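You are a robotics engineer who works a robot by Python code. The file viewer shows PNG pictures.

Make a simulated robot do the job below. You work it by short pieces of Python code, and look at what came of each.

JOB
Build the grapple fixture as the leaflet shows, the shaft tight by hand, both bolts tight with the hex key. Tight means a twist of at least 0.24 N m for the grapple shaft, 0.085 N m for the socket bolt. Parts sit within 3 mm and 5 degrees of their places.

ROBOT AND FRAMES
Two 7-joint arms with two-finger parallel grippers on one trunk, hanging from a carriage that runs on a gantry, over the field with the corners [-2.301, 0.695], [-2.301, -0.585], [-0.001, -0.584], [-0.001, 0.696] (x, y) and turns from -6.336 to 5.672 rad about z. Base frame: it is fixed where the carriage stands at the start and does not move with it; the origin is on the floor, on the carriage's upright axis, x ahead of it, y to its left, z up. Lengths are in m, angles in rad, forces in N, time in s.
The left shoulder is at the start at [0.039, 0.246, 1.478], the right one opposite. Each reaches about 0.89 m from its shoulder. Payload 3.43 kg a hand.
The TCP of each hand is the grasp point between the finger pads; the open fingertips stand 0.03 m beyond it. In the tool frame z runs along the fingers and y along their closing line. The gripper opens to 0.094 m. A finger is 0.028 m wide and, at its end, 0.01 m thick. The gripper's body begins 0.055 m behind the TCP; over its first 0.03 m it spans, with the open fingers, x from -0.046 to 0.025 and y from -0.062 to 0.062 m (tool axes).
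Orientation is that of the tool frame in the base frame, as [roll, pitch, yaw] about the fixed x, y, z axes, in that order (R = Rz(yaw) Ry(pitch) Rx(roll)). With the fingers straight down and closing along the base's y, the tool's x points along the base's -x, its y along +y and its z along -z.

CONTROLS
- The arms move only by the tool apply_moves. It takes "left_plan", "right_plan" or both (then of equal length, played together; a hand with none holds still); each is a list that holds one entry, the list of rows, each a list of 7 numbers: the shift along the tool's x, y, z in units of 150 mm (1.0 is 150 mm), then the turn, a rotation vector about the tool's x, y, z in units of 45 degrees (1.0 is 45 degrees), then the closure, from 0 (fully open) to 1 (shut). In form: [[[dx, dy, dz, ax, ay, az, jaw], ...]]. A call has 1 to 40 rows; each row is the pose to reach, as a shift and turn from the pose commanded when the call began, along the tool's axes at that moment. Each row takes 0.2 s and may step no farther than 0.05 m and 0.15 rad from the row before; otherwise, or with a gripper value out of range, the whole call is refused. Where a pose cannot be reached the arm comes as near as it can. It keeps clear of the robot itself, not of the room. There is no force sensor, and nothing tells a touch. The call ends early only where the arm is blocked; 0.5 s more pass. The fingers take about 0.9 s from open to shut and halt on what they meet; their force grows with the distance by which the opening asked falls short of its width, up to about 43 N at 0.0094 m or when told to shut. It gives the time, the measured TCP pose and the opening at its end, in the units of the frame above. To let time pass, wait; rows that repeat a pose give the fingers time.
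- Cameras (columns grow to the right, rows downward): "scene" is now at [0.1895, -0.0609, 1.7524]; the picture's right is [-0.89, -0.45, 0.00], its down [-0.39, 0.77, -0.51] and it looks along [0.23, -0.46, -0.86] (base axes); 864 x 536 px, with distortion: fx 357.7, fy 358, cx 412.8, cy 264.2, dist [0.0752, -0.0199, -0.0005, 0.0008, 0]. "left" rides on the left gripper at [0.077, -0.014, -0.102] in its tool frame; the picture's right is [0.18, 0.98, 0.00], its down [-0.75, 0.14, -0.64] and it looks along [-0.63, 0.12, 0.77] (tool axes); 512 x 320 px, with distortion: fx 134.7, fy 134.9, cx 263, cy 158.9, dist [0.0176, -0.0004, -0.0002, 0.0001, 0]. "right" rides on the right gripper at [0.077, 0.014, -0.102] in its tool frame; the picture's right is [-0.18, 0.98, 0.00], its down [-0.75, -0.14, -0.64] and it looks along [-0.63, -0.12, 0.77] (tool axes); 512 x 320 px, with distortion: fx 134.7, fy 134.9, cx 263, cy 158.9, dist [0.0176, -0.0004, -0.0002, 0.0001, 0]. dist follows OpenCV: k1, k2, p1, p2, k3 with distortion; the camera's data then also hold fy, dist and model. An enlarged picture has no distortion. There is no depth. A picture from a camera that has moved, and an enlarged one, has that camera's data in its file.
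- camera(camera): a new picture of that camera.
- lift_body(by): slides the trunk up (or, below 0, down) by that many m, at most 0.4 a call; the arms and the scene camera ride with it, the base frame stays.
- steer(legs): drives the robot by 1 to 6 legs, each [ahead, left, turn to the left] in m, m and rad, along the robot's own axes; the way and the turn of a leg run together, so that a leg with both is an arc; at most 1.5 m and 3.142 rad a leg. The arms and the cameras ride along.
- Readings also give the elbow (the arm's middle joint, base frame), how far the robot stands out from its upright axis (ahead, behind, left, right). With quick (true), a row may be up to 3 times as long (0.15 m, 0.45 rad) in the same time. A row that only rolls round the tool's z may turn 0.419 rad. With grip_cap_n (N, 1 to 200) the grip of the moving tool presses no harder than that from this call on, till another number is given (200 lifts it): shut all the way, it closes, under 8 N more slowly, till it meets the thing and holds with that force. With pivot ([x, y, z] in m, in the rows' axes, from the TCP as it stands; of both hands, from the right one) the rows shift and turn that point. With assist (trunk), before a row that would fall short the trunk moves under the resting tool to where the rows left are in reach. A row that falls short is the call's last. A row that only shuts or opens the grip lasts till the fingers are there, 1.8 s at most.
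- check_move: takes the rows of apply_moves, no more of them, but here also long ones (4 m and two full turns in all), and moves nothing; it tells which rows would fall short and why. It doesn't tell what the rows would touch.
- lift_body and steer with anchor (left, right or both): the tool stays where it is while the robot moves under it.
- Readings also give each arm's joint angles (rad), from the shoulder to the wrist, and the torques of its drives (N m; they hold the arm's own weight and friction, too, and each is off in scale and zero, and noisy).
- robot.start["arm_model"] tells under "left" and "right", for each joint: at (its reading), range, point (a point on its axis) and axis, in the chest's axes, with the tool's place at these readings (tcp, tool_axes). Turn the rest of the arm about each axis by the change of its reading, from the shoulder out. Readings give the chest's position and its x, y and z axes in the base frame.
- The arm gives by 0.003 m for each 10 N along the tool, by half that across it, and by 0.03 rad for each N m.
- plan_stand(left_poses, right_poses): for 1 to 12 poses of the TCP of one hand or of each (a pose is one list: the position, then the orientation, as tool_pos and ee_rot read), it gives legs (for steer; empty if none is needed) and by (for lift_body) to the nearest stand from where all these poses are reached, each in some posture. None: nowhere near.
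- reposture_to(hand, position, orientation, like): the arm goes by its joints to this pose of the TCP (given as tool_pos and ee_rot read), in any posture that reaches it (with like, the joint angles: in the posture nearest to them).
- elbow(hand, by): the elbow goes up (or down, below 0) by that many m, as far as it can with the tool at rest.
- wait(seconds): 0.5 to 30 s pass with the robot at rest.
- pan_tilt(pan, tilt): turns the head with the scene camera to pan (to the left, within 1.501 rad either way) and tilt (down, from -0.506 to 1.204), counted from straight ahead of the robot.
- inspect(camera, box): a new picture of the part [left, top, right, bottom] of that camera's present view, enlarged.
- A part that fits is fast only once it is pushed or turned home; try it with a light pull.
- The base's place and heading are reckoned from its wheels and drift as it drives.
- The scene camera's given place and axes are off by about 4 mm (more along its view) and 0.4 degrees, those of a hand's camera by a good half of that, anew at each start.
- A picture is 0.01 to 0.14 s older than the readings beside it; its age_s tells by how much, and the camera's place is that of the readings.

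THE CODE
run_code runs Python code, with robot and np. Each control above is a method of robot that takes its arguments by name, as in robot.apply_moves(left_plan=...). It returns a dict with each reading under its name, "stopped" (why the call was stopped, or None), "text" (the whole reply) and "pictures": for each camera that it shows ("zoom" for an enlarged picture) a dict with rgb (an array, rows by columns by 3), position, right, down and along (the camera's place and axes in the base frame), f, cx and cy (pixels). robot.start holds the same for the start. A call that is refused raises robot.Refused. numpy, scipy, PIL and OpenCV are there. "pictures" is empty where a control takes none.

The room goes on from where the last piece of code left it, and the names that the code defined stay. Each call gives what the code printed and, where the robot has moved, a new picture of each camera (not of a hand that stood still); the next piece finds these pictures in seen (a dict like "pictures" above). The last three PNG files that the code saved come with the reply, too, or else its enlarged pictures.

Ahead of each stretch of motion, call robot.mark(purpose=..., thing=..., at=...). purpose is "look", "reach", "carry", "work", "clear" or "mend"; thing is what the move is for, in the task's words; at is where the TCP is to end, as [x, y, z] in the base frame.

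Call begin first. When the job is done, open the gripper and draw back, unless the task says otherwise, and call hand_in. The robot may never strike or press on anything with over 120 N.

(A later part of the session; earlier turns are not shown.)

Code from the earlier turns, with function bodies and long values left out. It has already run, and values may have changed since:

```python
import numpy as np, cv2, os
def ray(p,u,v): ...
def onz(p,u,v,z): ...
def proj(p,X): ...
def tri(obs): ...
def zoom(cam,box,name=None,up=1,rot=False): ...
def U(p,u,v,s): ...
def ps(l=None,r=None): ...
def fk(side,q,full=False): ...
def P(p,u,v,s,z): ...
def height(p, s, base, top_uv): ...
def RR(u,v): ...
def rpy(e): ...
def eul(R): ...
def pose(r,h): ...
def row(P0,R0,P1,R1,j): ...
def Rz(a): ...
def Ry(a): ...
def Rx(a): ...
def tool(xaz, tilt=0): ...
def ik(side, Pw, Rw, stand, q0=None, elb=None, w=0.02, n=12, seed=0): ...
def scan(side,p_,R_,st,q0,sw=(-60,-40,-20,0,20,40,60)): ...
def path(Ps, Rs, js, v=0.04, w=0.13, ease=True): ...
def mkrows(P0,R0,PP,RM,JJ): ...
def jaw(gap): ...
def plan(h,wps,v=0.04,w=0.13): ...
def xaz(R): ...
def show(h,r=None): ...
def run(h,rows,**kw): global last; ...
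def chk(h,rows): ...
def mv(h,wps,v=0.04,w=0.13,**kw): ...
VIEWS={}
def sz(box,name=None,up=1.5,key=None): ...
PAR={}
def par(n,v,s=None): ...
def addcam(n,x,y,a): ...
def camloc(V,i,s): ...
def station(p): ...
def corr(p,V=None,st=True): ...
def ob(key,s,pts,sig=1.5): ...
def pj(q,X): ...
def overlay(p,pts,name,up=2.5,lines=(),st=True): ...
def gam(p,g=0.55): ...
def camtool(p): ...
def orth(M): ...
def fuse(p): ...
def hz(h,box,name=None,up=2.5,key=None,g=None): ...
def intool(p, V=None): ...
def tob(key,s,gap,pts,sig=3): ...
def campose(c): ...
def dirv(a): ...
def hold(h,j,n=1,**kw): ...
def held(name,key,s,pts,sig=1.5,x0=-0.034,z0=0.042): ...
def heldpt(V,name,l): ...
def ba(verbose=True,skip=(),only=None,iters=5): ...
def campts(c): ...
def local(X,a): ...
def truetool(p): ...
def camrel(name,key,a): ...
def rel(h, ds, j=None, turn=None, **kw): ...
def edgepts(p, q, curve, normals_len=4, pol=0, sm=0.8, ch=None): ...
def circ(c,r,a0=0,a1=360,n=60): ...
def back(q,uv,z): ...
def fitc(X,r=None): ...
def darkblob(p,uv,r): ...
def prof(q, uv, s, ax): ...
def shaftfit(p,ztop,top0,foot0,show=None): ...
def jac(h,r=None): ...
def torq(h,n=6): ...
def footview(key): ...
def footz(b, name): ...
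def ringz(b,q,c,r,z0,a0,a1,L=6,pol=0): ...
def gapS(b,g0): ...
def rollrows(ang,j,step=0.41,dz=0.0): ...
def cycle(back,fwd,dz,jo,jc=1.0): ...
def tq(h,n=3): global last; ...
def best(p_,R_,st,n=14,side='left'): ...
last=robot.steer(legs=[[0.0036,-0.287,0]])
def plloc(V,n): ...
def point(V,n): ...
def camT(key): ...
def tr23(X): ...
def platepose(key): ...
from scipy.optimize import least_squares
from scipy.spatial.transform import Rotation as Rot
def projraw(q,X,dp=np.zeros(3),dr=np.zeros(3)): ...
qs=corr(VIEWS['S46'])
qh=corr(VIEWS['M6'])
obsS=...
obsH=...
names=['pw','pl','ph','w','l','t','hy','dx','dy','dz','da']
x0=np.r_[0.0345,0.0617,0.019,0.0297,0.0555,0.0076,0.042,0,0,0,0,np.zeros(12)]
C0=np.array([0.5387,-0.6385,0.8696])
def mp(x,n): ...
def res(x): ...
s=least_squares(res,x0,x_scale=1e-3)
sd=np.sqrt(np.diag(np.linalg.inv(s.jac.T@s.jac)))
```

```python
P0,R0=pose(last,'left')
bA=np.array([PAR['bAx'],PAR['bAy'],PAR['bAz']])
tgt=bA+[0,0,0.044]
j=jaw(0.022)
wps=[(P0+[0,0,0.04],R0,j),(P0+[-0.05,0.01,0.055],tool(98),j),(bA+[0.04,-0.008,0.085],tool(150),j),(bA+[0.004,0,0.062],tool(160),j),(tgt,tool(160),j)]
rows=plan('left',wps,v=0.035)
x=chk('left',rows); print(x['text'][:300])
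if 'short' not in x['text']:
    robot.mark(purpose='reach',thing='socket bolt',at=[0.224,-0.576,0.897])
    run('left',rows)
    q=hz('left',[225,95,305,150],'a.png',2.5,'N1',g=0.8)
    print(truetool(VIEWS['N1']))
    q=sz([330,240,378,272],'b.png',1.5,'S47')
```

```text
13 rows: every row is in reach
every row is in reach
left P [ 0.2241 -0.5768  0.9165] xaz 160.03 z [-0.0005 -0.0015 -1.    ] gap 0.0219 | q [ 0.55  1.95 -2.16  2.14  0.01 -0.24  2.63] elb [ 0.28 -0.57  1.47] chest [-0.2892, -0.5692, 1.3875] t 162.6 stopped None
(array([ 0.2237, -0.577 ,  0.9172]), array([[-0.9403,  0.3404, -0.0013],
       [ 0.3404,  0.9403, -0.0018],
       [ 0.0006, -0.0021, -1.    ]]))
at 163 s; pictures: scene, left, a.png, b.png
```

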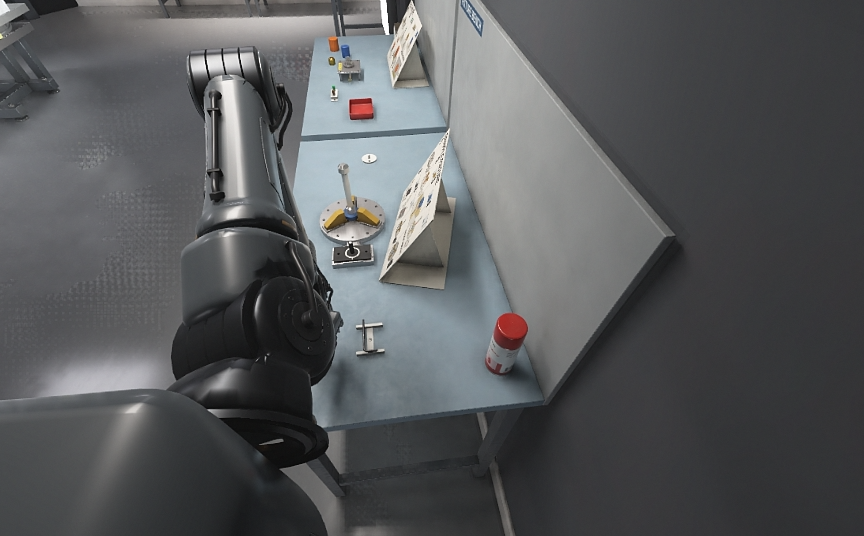

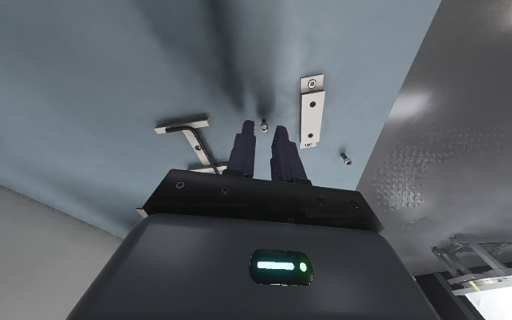

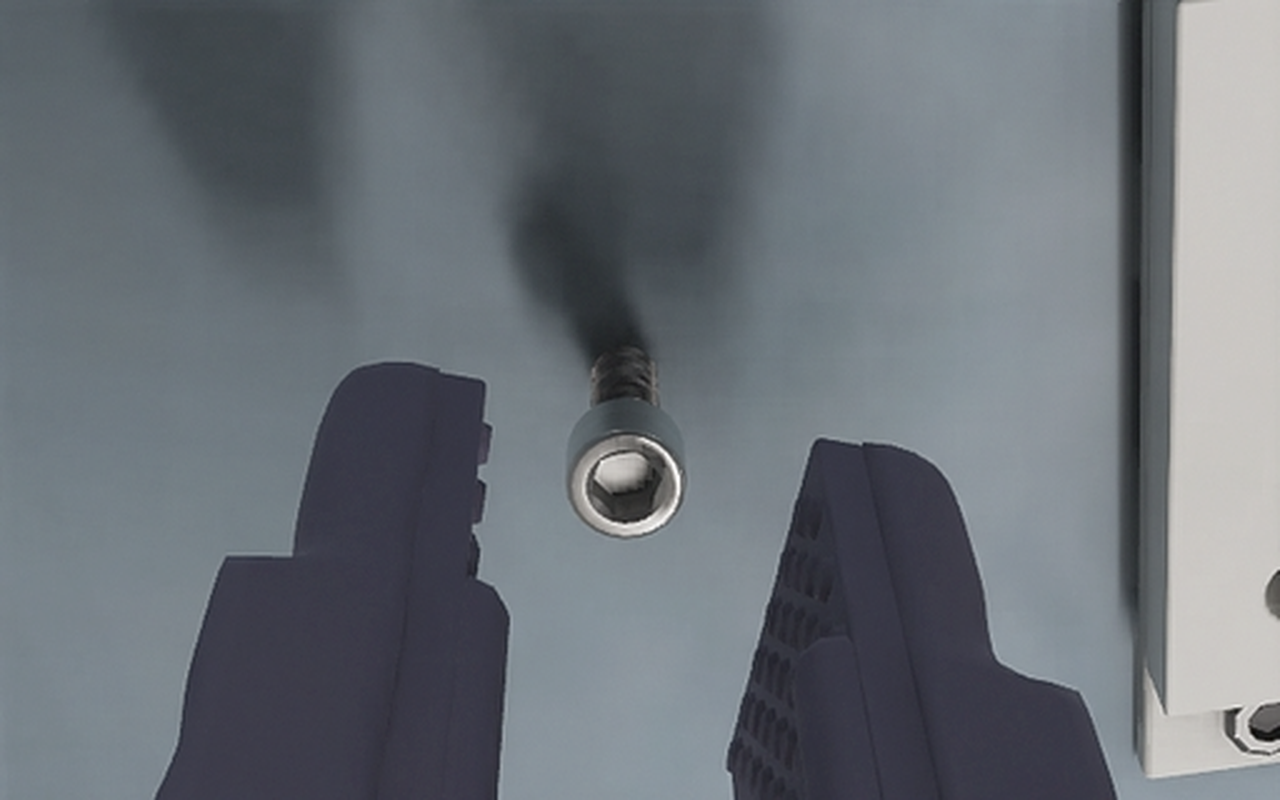

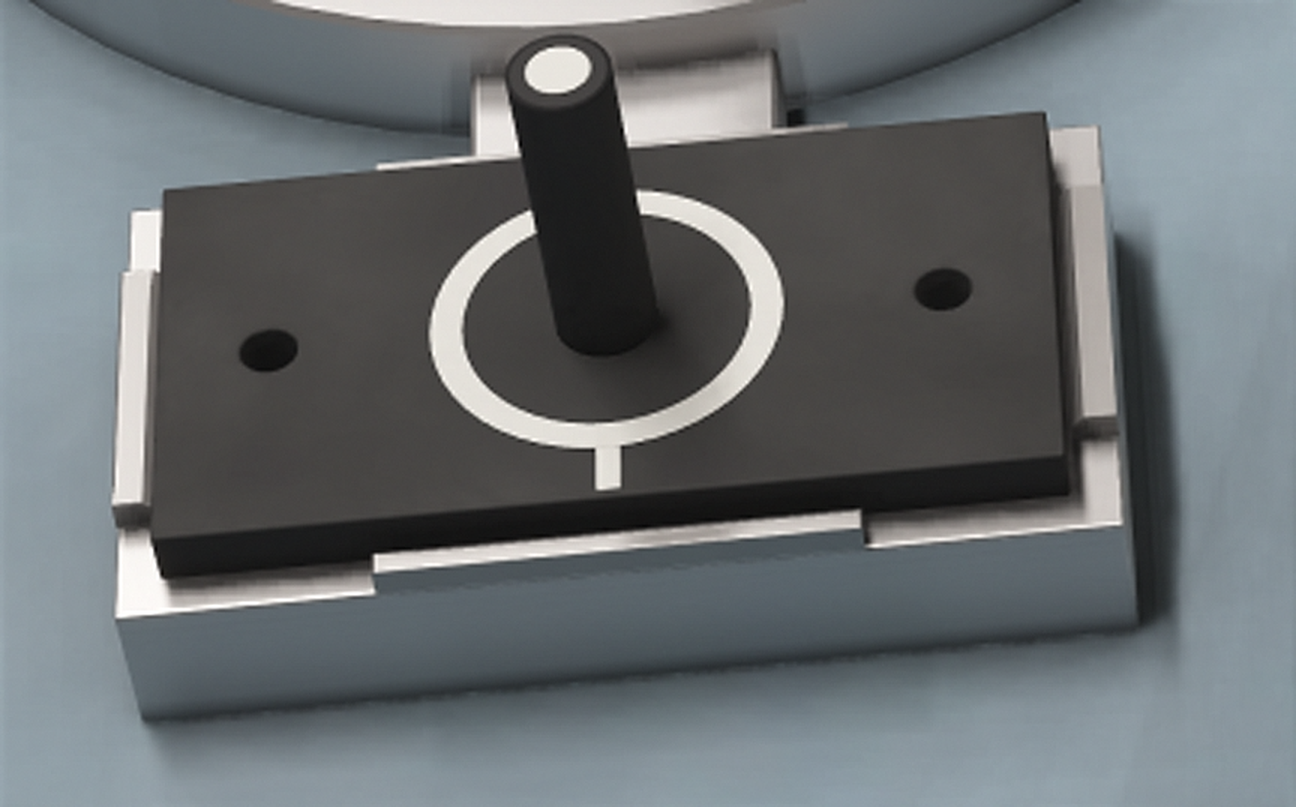

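```python
ob('N1',2.5,{'bA':(627,486)})
ba(verbose=False)
bA=point(PAR,'bA'); print(bA)
Pt,Rt=truetool(VIEWS['N1']); print(Pt,Rt.T@(bA-Pt))
print('dia',np.linalg.norm(P(VIEWS['N1'],568,483,2.5,bA[2])-P(VIEWS['N1'],687,489,2.5,bA[2])))
for z in (0.870,0.872,0.874): print(z,Rt.T@(P(VIEWS['N1'],627,486,2.5,z)-Pt))
q=hz('left',[150,105,240,185],'a.png',2.5,'N1key',g=0.8)
q=hz('left',[295,125,365,175],'b.png',2.5,'N1B',g=0.8)
q=hz('left',[252,115,277,136],'c.png',2.0,'N1z',g=0.8)
```

```text
rms 0.51 worst [('M1', ('pl', ('b', 1, -1)), array([-1.6,  0.7])), ('M1', ('pl', ('c', 1, 1)), array([-0.3, -1.6])), ('T0', ('pad', 'pSW'), array([-1.1, -0.6])), ('M0parts', ('pl', ('c', -1, -1)), array([-0.6,  1. ]))]
[ 0.2242 -0.5758  0.872 ]
[ 0.2237 -0.5769  0.9172] [-0.0001  0.0013  0.0452]
dia 0.009746414197272507
0.87 [0.0025 0.001  0.0472]
0.872 [0.0035 0.0008 0.0452]
0.874 [0.0045 0.0006 0.0432]
at 163 s; pictures: a.png, b.png, c.png
```

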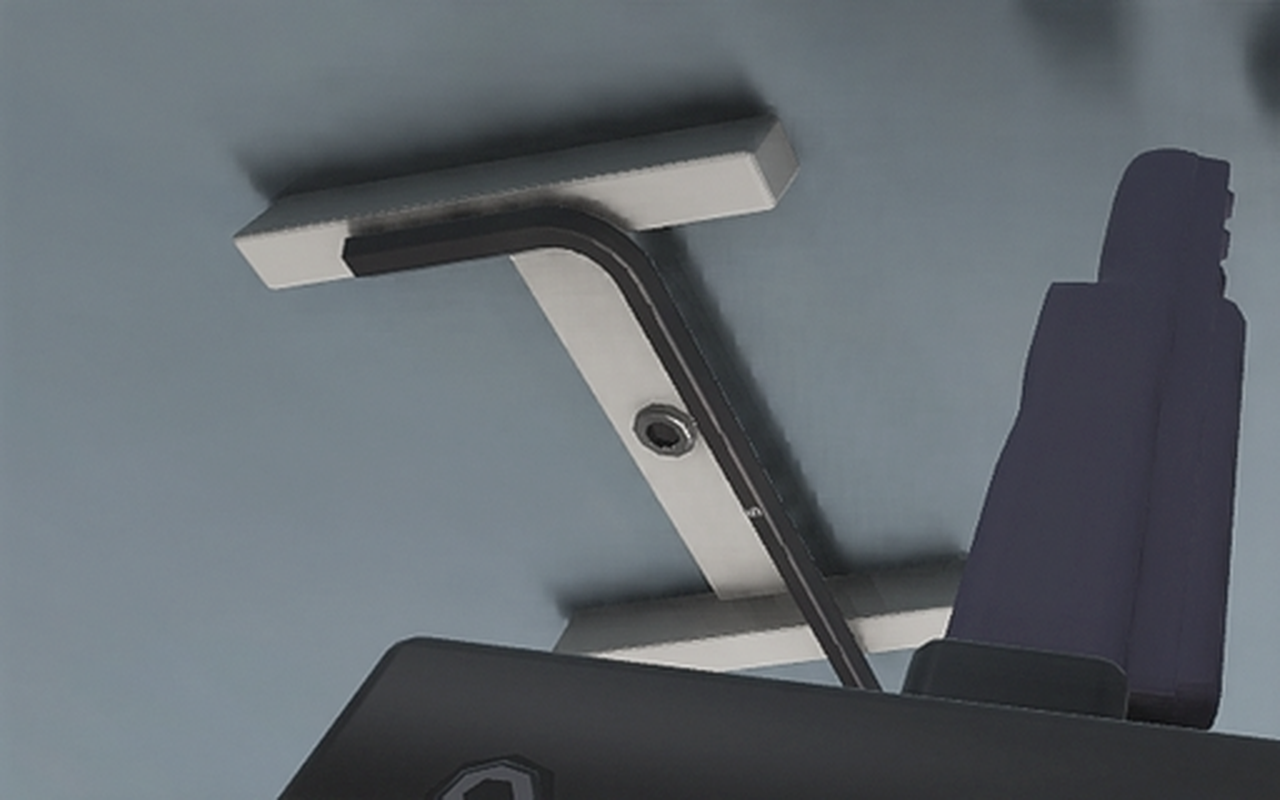

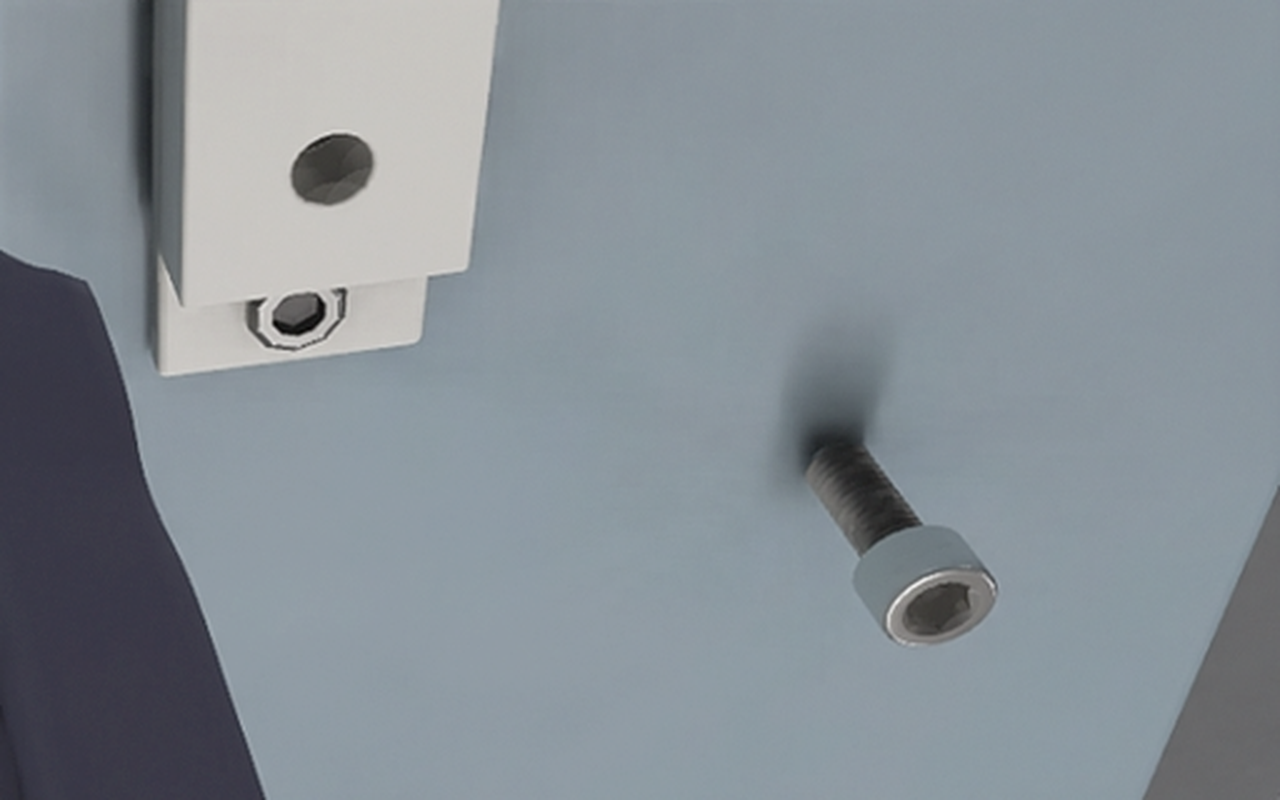

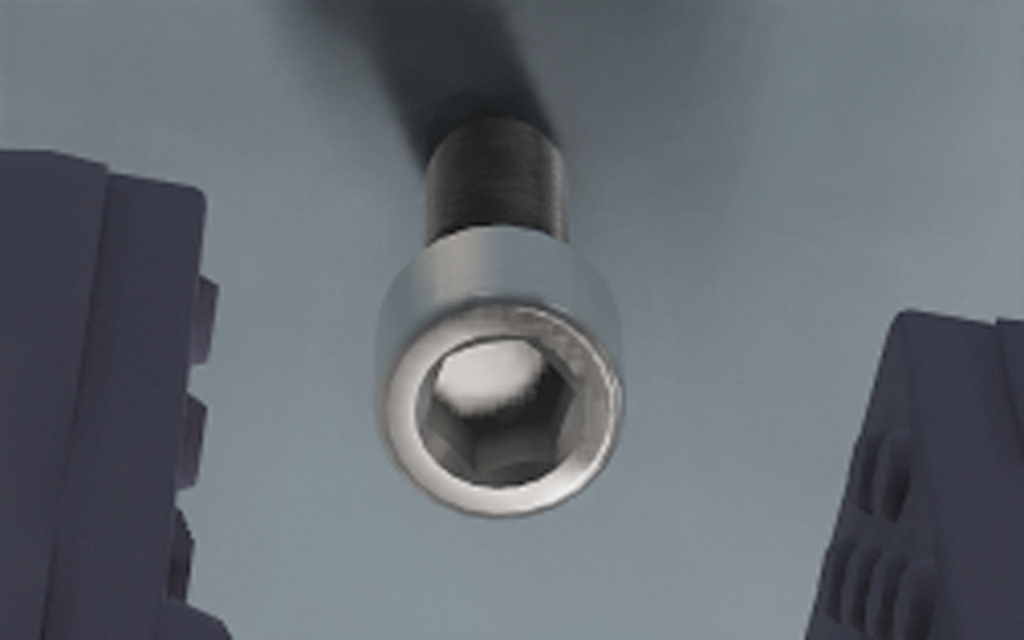

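```python
ob('N1B',2.5,{'bB':(942,607)})
ob('M0parts',2,{'bB':(160,209)})
ba(verbose=False); bA=point(PAR,'bA'); print(bA,point(PAR,'bB'))
Pt,Rt=truetool(VIEWS['N1']); d=bA+[0,0,0.023]-Pt; print(d)
dxy=np.r_[d[:2],0]
rel('left',[dxy+[0,0,-0.009],dxy+[0,0,-0.017],d],j=jaw(0.019))
q=hz('left',[240,110,290,150],'a.png',2.0,'N2',g=0.8)
Pt,Rt=truetool(VIEWS['N2']); print(Pt,Rt.T@(bA-Pt))
```

```text
rms 0.52 worst [('M1', ('pl', ('b', 1, -1)), array([-1.6,  0.7])), ('M1', ('pl', ('c', 1, 1)), array([-0.3, -1.6])), ('T0', ('pad', 'pSW'), array([-1.1, -0.6])), ('M0parts', ('pl', ('c', -1, -1)), array([-0.6,  1. ]))]
[ 0.2241 -0.5759  0.872 ] [ 0.2981 -0.4645  0.872 ]
[ 0.0004  0.0011 -0.0221]
left P [ 0.2224 -0.5775  0.8951] xaz 160.03 z [-0.0005 -0.0015 -1.    ] gap 0.0192 | q [ 0.56  1.87 -2.2   2.09  0.06 -0.26  2.65] elb [ 0.29 -0.58  1.44] chest [-0.2893, -0.5693, 1.3875] t 163.7 stopped None
[ 0.2231 -0.5778  0.8957] [-0.0003  0.0022  0.0237]
at 164 s; pictures: scene, left, a.png
```

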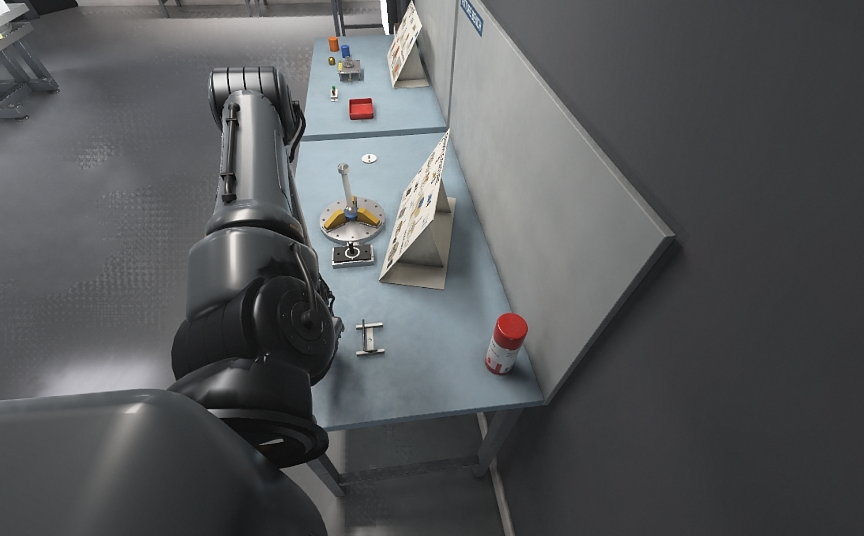

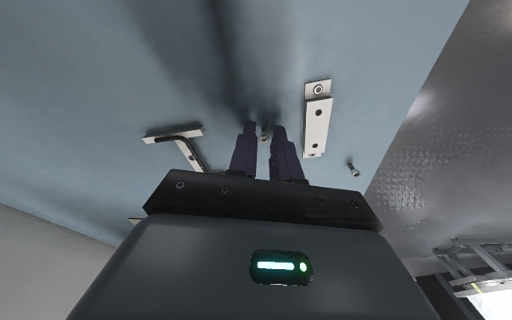

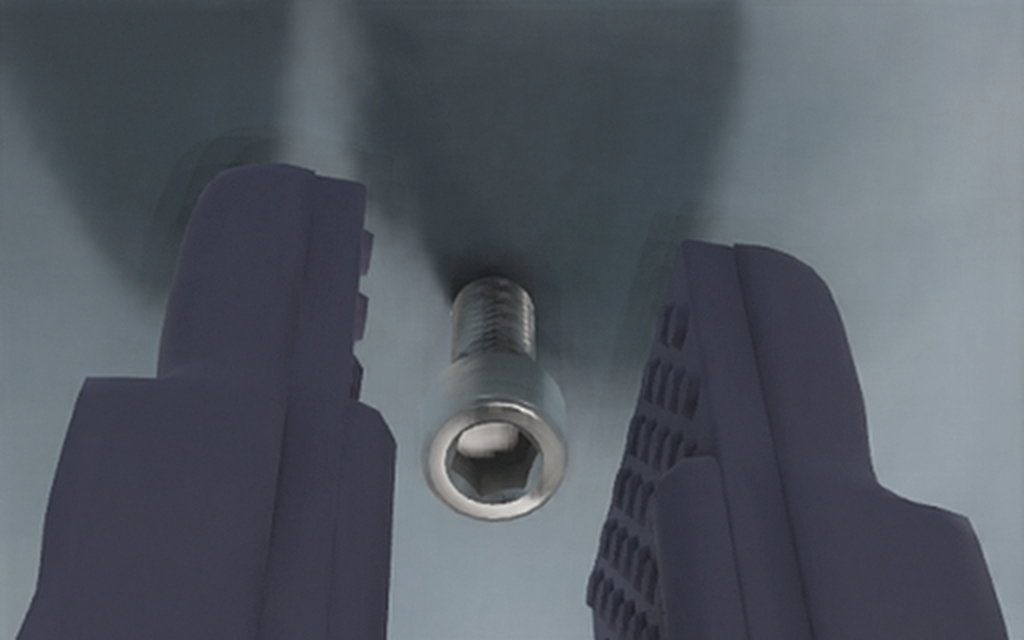

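```python
def tpt(key,u,v,s,zt):
    p=VIEWS[key]; q=corr(p); Pt,Rt=truetool(p)
    A=np.array([q['right'],q['down'],q['along']]).T
    u0=(u+.5)/s-.5; v0=(v+.5)/s-.5
    d=Rt.T@(A@np.array([(u0-q['cx'])/q['f'],(v0-q['cy'])/q['f'],1])); o=Rt.T@(np.array(q['position'])-Pt)
    return o+d*(zt-o[2])/d[2]
print(tpt('N2',494,461,2,0.0237), np.linalg.norm(tpt('N2',421,455,2,0.0237)-tpt('N2',568,466,2,0.0237)))
print('tips',tpt('N2',366,183,2,0.03),tpt('N2',684,241,2,0.03))
print('tips N1',tpt('N1',486,381,2.5,0.03),tpt('N1',817,438,2.5,0.03))
print('ridges',tpt('N2',396,447,2,0.006),tpt('N2',662,476,2,0.006))
print('outer',tpt('N2',84,378,2,0.008),tpt('N2',968,518,2,0.008),tpt('N2',160,378,2,0.008),tpt('N2',876,484,2,0.008))
```

```text
[-0.0011  0.001   0.0237] 0.009814871797106765
tips [ 0.0138 -0.0101  0.03  ] [0.0136 0.0108 0.03  ]
tips N1 [ 0.0138 -0.0116  0.03  ] [0.0138 0.0122 0.03  ]
ridges [ 0.0095 -0.0068  0.006 ] [0.0103 0.0085 0.006 ]
outer [ 0.0096 -0.0247  0.008 ] [0.0095 0.0274 0.008 ] [ 0.0103 -0.0205  0.008 ] [0.0108 0.0213 0.008 ]
at 164 s; pictures: none, as the robot has not moved
```

```python
Pt,Rt=truetool(VIEWS['N2'])
d=Rt@np.array([-0.0006,0.0007,0.0003])
rel('left',[d],j=jaw(0.019))
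hold('left',1.0,grip_cap_n=10)
q=hz('left',[240,110,290,150],'a.png',2.0,'N3',g=0.8)
```

```text
left P [ 0.2239 -0.5752  0.8942] xaz 160.03 z [-0.0012 -0.0034 -1.    ] gap 0.0192 | q [ 0.59  1.87 -2.23  2.08  0.05 -0.26  2.65] elb [ 0.29 -0.58  1.44] chest [-0.2893, -0.5693, 1.3877] t 164.4 stopped None
left P [ 0.2239 -0.5753  0.8943] xaz 160.03 z [-0.0012 -0.0034 -1.    ] gap 0.0088 | q [ 0.59  1.87 -2.23  2.08  0.05 -0.26  2.65] elb [ 0.29 -0.58  1.44] chest [-0.2893, -0.5693, 1.3877] t 165.5 stopped None
at 166 s; pictures: scene, left, a.png
```

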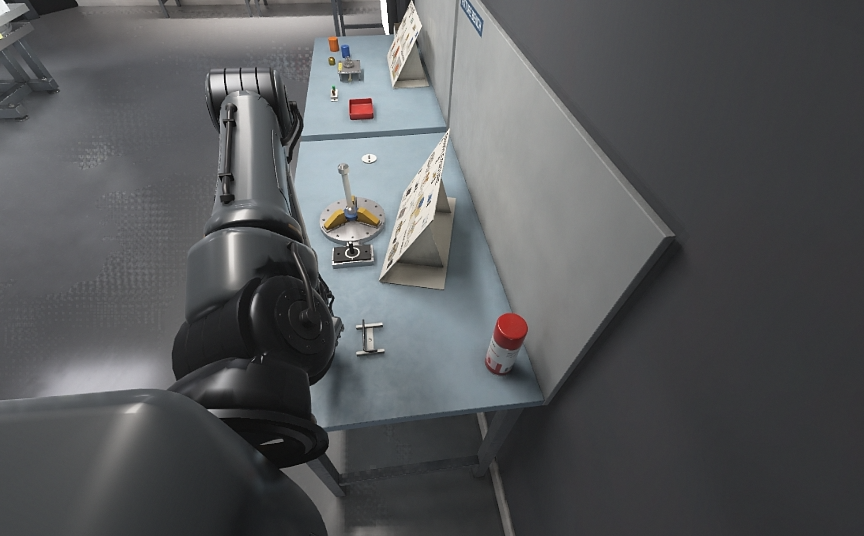

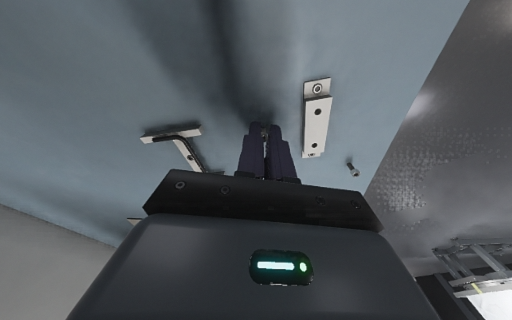

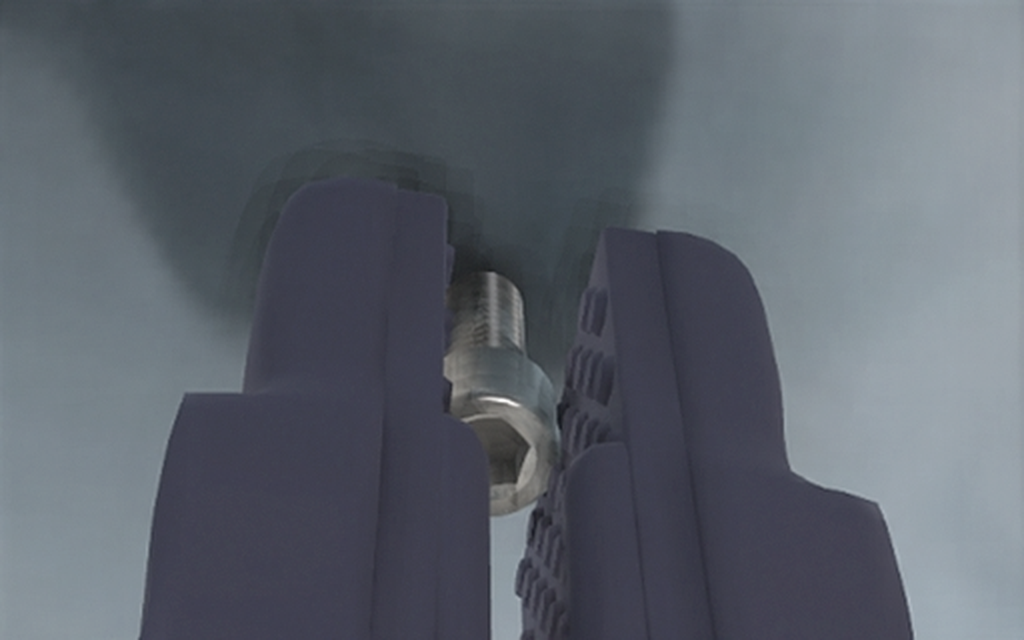

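```python
P0,R0=pose(last,'left')
HN=np.array([0.5390,-0.5963,0.8776]); HS=np.array([0.5391,-0.6802,0.8776])
tgt=HN+[0,0,0.052]
wps=[(P0+[0,0,0.025],R0,1.0),(P0+[0.04,0,0.05],R0,1.0),(HN+[-0.04,0.006,0.075],tool(160),1.0),(HN+[-0.003,0,0.066],tool(160),1.0),(tgt,tool(160),1.0)]
rows=plan('left',wps,v=0.035)
x=chk('left',rows); print(x['text'][:300])
if 'short' not in x['text']:
    robot.mark(purpose='carry',thing='socket bolt',at=[0.539,-0.596,0.914])
    run('left',rows)
    q=hz('left',[200,85,330,170],'a.png',2.5,'N4',g=0.7)
    q=hz('left',[240,105,290,145],'c.png',2.0,'N4z',g=0.6)
    print(truetool(VIEWS['N4']))
    q=sz([325,235,378,272],'b.png',1.5,'S48')
```

```text
12 rows: every row is in reach
every row is in reach
left P [ 0.5387 -0.5971  0.9308] xaz 160.03 z [ 0.0053  0.003  -1.    ] gap 0.0087 | q [ 0.68  1.69 -2.3   1.    0.05  0.65  2.8 ] elb [ 0.29 -0.61  1.39] chest [-0.2893, -0.5693, 1.3878] t 168.4 stopped None
(array([ 0.5393, -0.5979,  0.9306]), array([[-0.9401,  0.3408,  0.0043],
       [ 0.3408,  0.9401,  0.0033],
       [-0.0029,  0.0046, -1.    ]]))
at 168 s; pictures: scene, left, a.png, c.png, b.png
```

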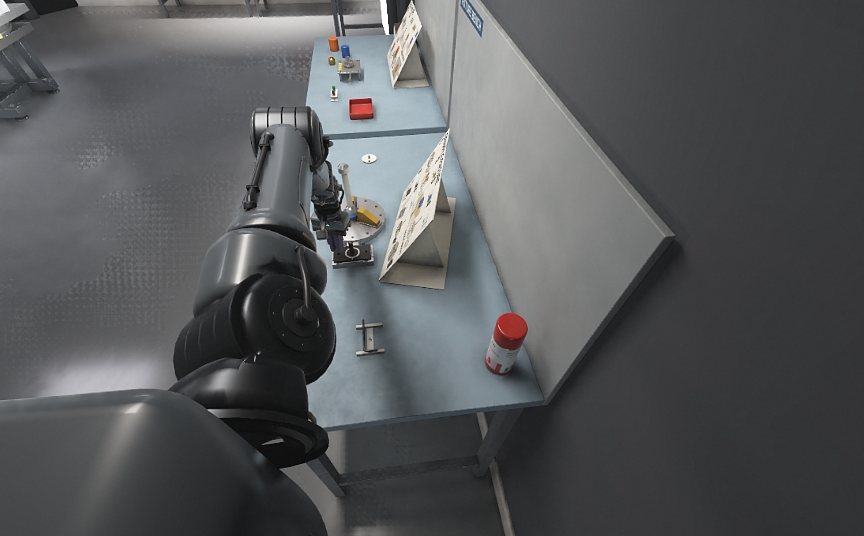

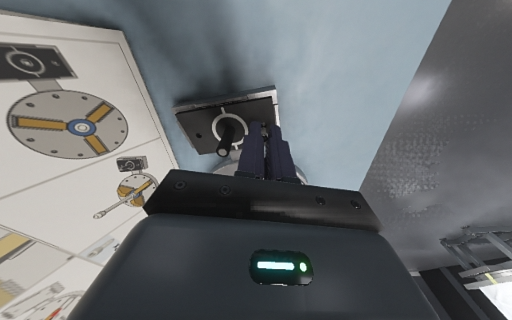

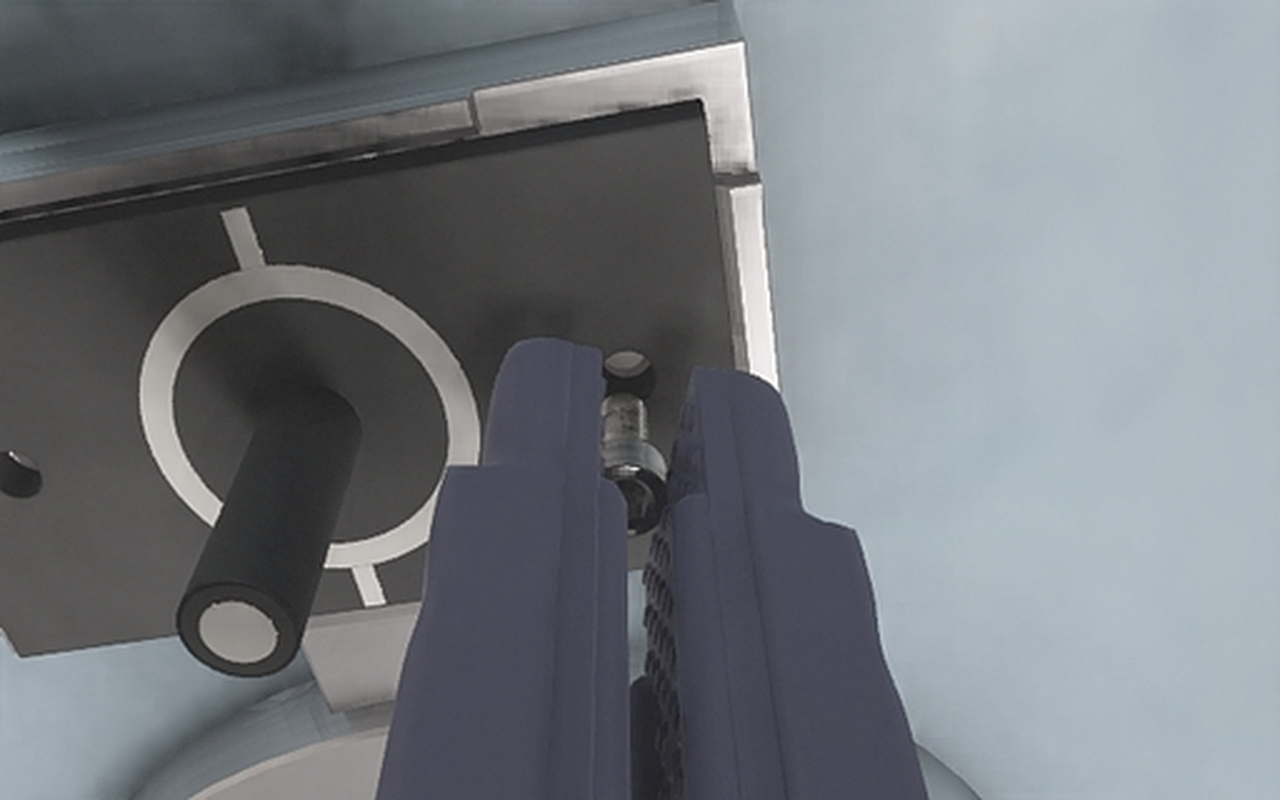

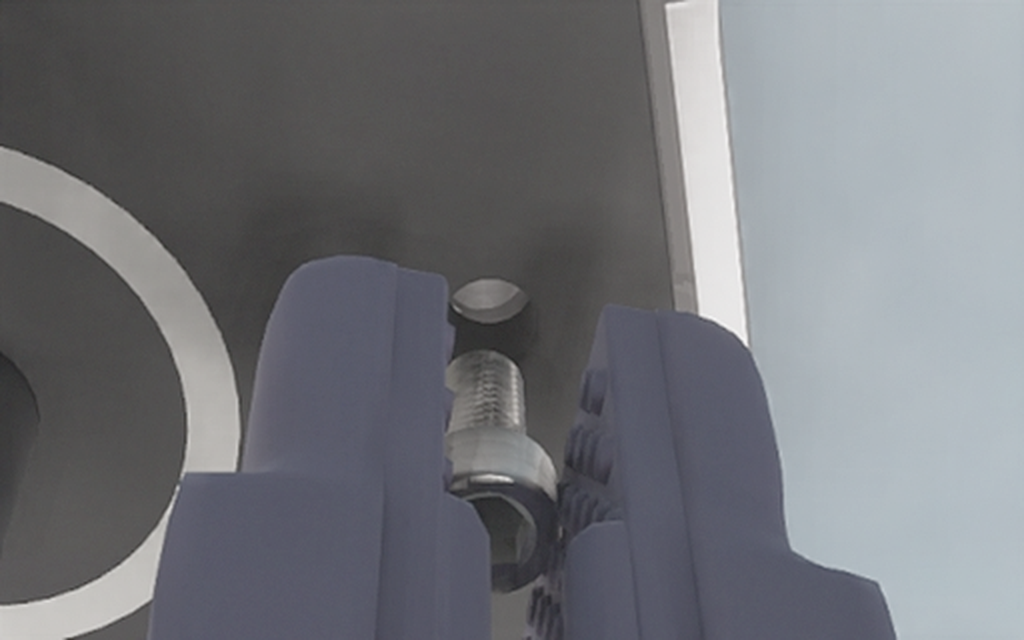

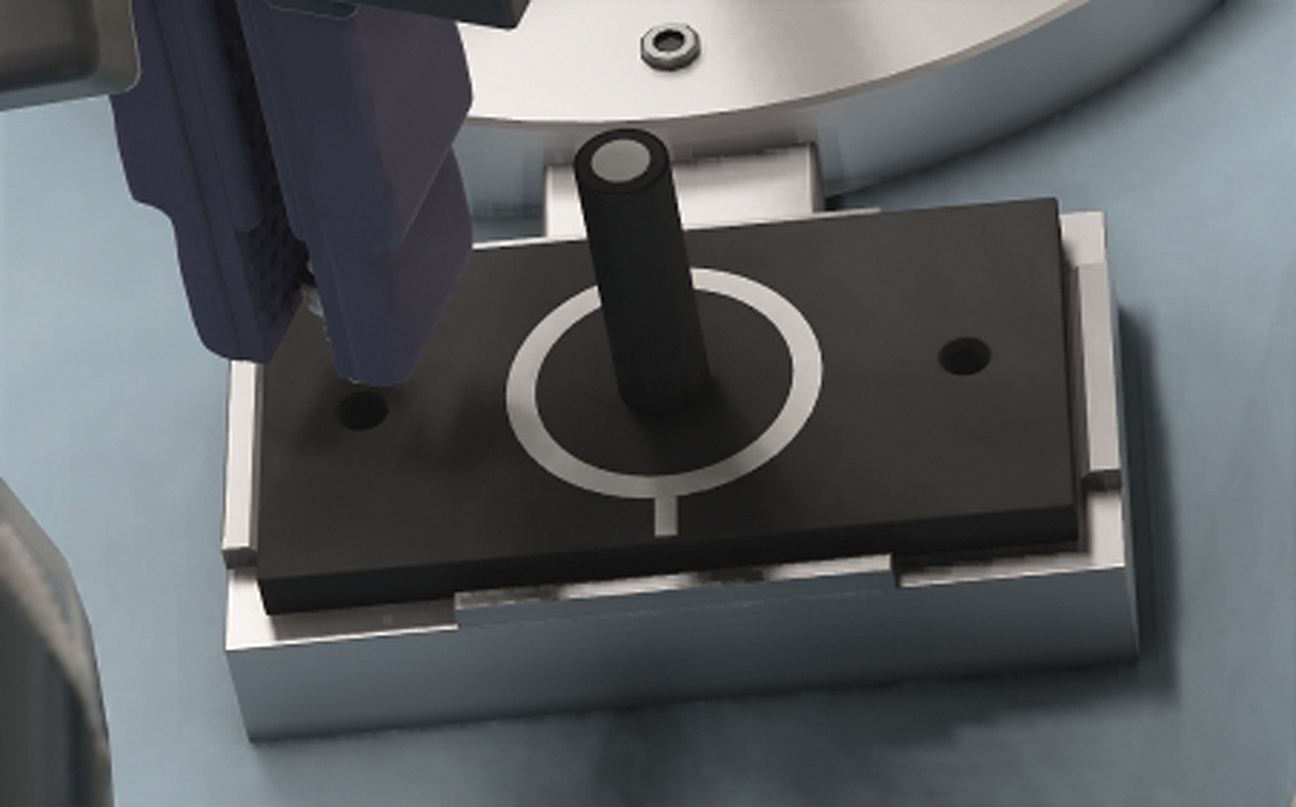

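```python
ob('N4',2.5,{('pad','pNW'):(744,42)})
ba(verbose=False)
Pt,Rt=truetool(VIEWS['N4']); print(Pt)
zt_=Pt[2]-0.8776
hole=tpt('N4z',490,318,2,zt_); print('hole',hole, 'dia',np.linalg.norm(tpt('N4z',447,315,2,zt_)-tpt('N4z',533,321,2,zt_)),'near edge',tpt('N4z',491,279,2,zt_))
print('world hole',Pt+Rt@hole,'model',Rt.T@(HN-Pt))
print('post',Pt+Rt@tpt('N4',238,631,2.5,Pt[2]-0.9216))
for zb in (0.0215,0.0225,0.0235):
    print(zb,'head',tpt('N4z',487,534,2,zb),'tip near edge',tpt('N4z',486,350,2,zb+0.0215),'shank right',tpt('N4z',524,385,2,zb+0.0205))
print('N2: head',tpt('N2',494,461,2,0.0237),'tip near edge',tpt('N2',494,278,2,0.0237+0.0215),'shank',tpt('N2',453,312,2,0.0237+0.0205),tpt('N2',536,316,2,0.0237+0.0205))
```

```text
rms 0.52 worst [('M1', ('pl', ('b', 1, -1)), array([-1.6,  0.7])), ('M1', ('pl', ('c', 1, 1)), array([-0.3, -1.6])), ('T0', ('pad', 'pSW'), array([-1.2, -0.6])), ('M0parts', ('pl', ('c', -1, -1)), array([-0.6,  1. ]))]
[ 0.539  -0.5975  0.9306]
hole [0.0006 0.0007 0.053 ] dia 0.006572067920195061 near edge [0.0037 0.0002 0.053 ]
world hole [ 0.5389 -0.5965  0.8776] model [0.0006 0.0009 0.053 ]
post [ 0.5399 -0.6394  0.9215]
0.0215 head [0.0007 0.0002 0.0215] tip near edge [ 0.0029 -0.0001  0.043 ] shank right [0.0011 0.003  0.042 ]
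0.0225 head [0.0001 0.0004 0.0225] tip near edge [ 0.0024 -0.      0.044 ] shank right [0.0006 0.0031 0.043 ]
0.0235 head [-0.0005  0.0005  0.0235] tip near edge [0.0019 0.0001 0.045 ] shank right [0.0001 0.0032 0.044 ]
N2: head [-0.0011  0.001   0.0237] tip near edge [0.0013 0.0008 0.0452] shank [-0.0015 -0.0018  0.0442] [-0.0007  0.0043  0.0442]
at 168 s; pictures: none, as the robot has not moved
```

```python
d=Rt@np.array([0.0006,0.0006,0.0])
rel('left',[d+[0,0,-0.004],d+[0,0,-0.0072]])
q=hz('left',[240,105,290,145],'c.png',2.0,'N5z',g=0.6)
Pt,Rt=truetool(VIEWS['N5z']); print(Pt)
q=hz('left',[200,85,330,170],'a.png',2.5,'N5',g=0.7)
```

```text
left P [ 0.5388 -0.5952  0.9228] xaz 159.91 z [ 0.0051  0.0052 -1.    ] gap 0.0087 | q [ 0.69  1.66 -2.35  0.99  0.11  0.65  2.84] elb [ 0.3  -0.62  1.38] chest [-0.2894, -0.5692, 1.3877] t 169.1 stopped None
[ 0.538  -0.596   0.9226]
at 169 s; pictures: scene, left, c.png, a.png
```

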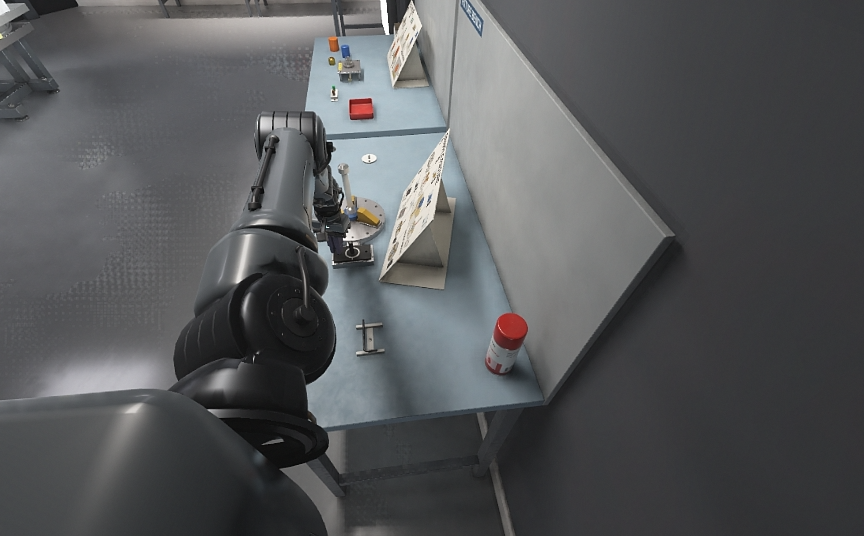

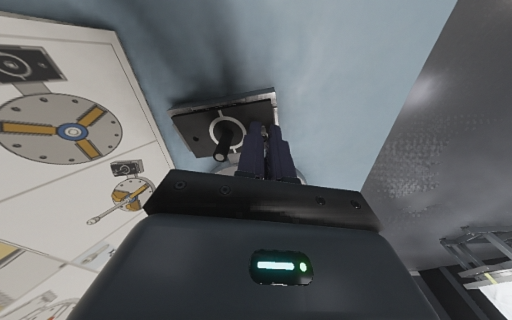

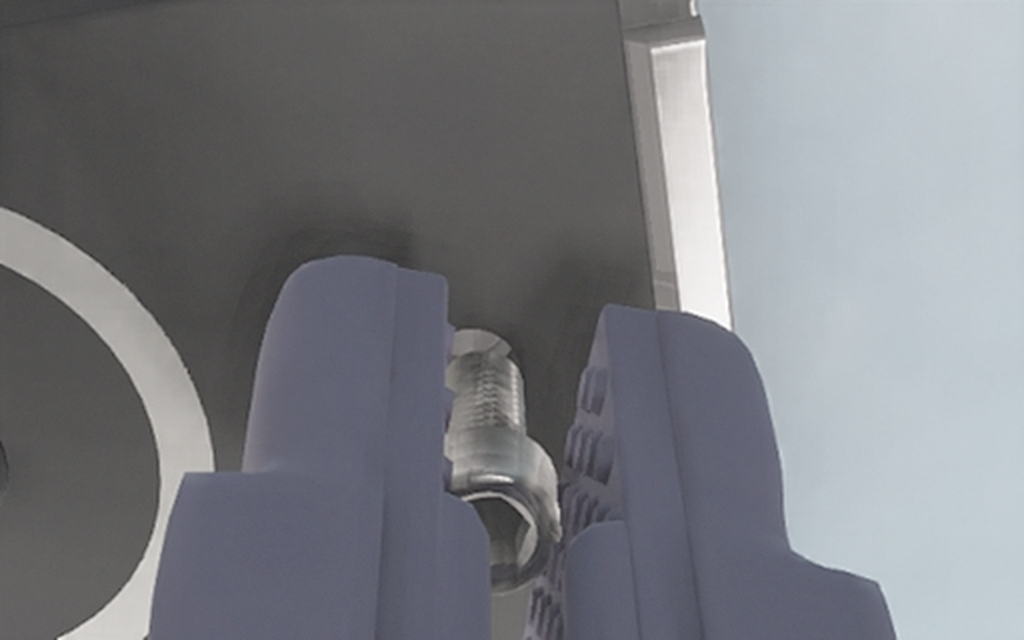

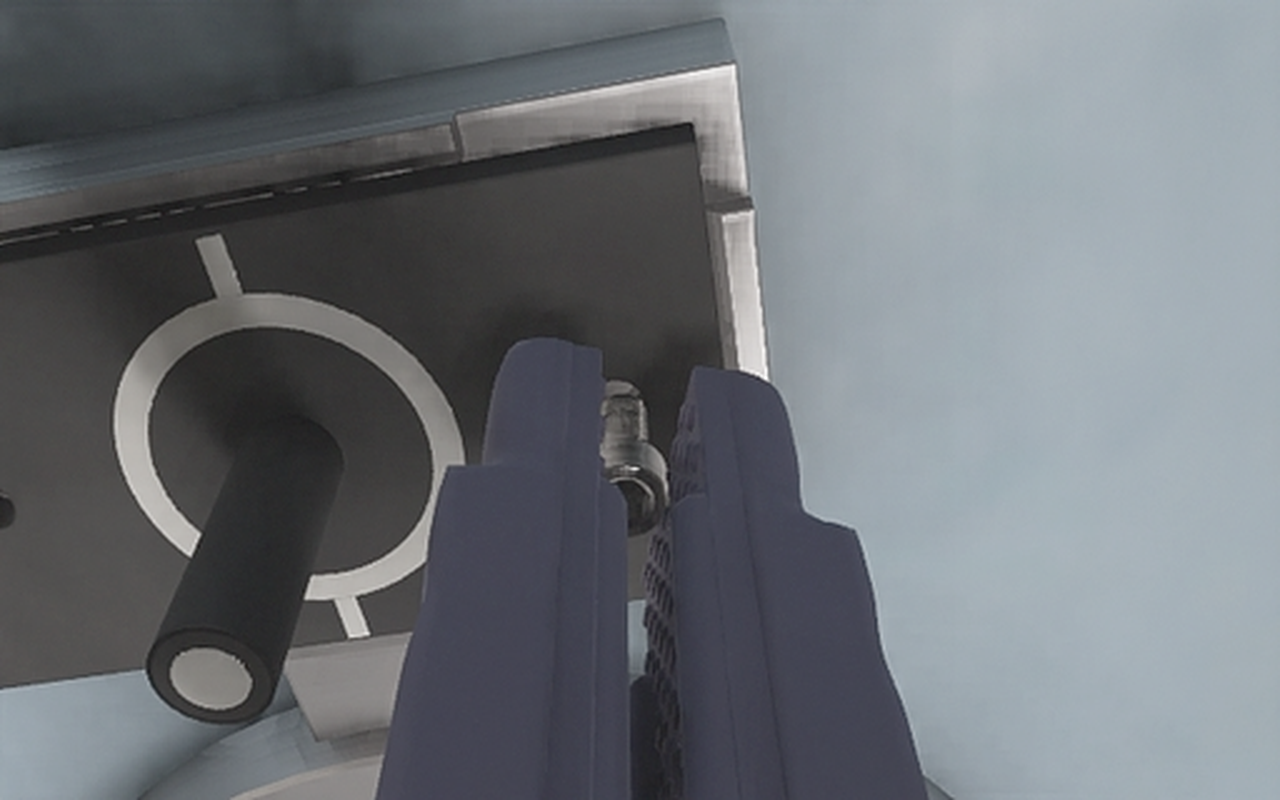

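```python
zt_=Pt[2]-0.8776
print(tpt('N5z',472,329,2,zt_)-[0.0032,0,0])
d=Rt@np.array([0.0003,-0.0008,0.0])
rel('left',[d,d+[0,0,-0.0015],d+[0,0,-0.003]])
q=hz('left',[240,105,290,145],'c.png',2.0,'N6z',g=0.6)
Pt,Rt=truetool(VIEWS['N6z']); print(Pt,last['left_joint torques'])
```

```text
[ 0.0001 -0.0012  0.045 ]
left P [ 0.5369 -0.5965  0.9205] xaz 159.91 z [ 0.0051  0.0052 -1.    ] gap 0.0087 | q [ 0.69  1.65 -2.36  0.98  0.12  0.64  2.85] elb [ 0.3  -0.62  1.38] chest [-0.2893, -0.5692, 1.3877] t 170.0 stopped None
[ 0.5374 -0.5971  0.9201] [-2.13, 18.28, -0.87, -5.22, 0.11, -0.04, -0.02]
at 170 s; pictures: scene, c.png
```

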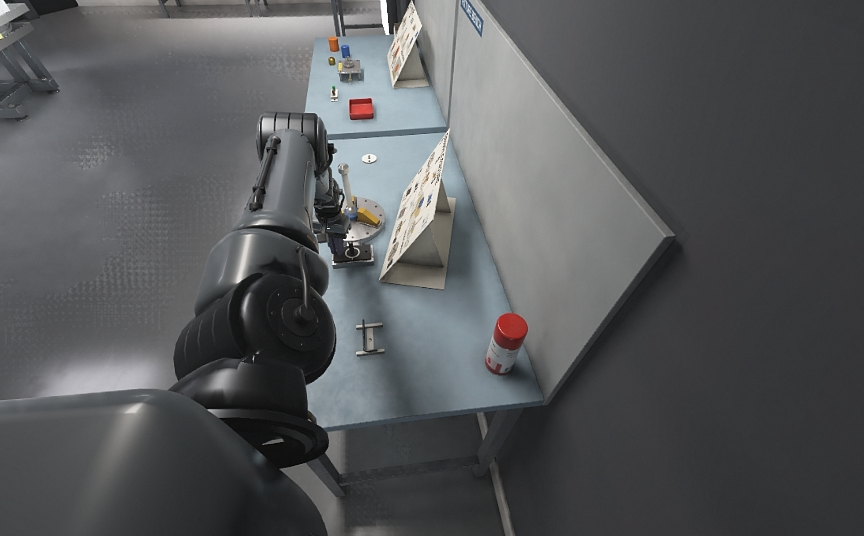

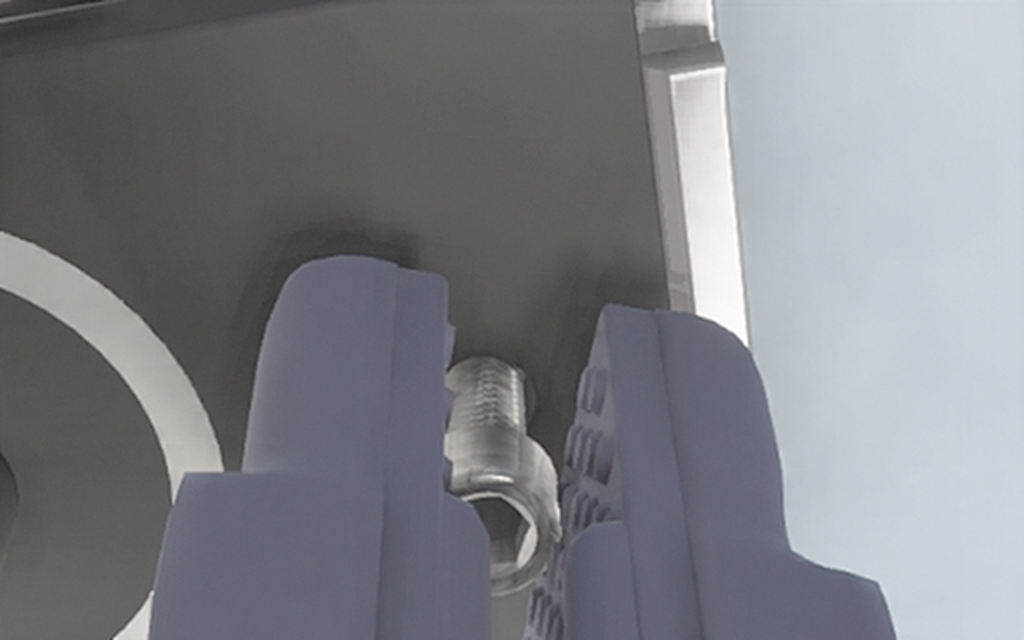

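```python
zt_=Pt[2]-0.8776
print(tpt('N6z',487,357,2,zt_)-[0.0032,0,0],tpt('N6z',536,398,2,zt_)-[0,0.0033,0])
d=Rt@np.array([-0.0006,0.0003,0.0])
rel('left',[d+[0,0,-0.002],d+[0,0,-0.004],d+[0,0,-0.006],d+[0,0,-0.0075]])
q=hz('left',[240,105,290,145],'c.png',2.0,'N7z',g=0.6)
Pt,Rt=truetool(VIEWS['N7z']); print(Pt,last['left_joint torques'])
q=sz([325,235,378,272],'b.png',1.5,'S49')
```

```text
[-0.0006  0.      0.0425] [0.     0.0008 0.0425]
left P [ 0.5387 -0.5977  0.9116] xaz 160.03 z [ 0.0057  0.0039 -1.    ] gap 0.0088 | q [ 0.7   1.61 -2.46  0.94  0.23  0.64  2.96] elb [ 0.3  -0.63  1.37] chest [-0.2895, -0.5694, 1.3877] t 171.1 stopped None
[ 0.5381 -0.5979  0.9115] [-3.69, 18.96, -1.89, -5.21, -0.36, 0.05, -0.01]
at 171 s; pictures: scene, left, c.png, b.png
```

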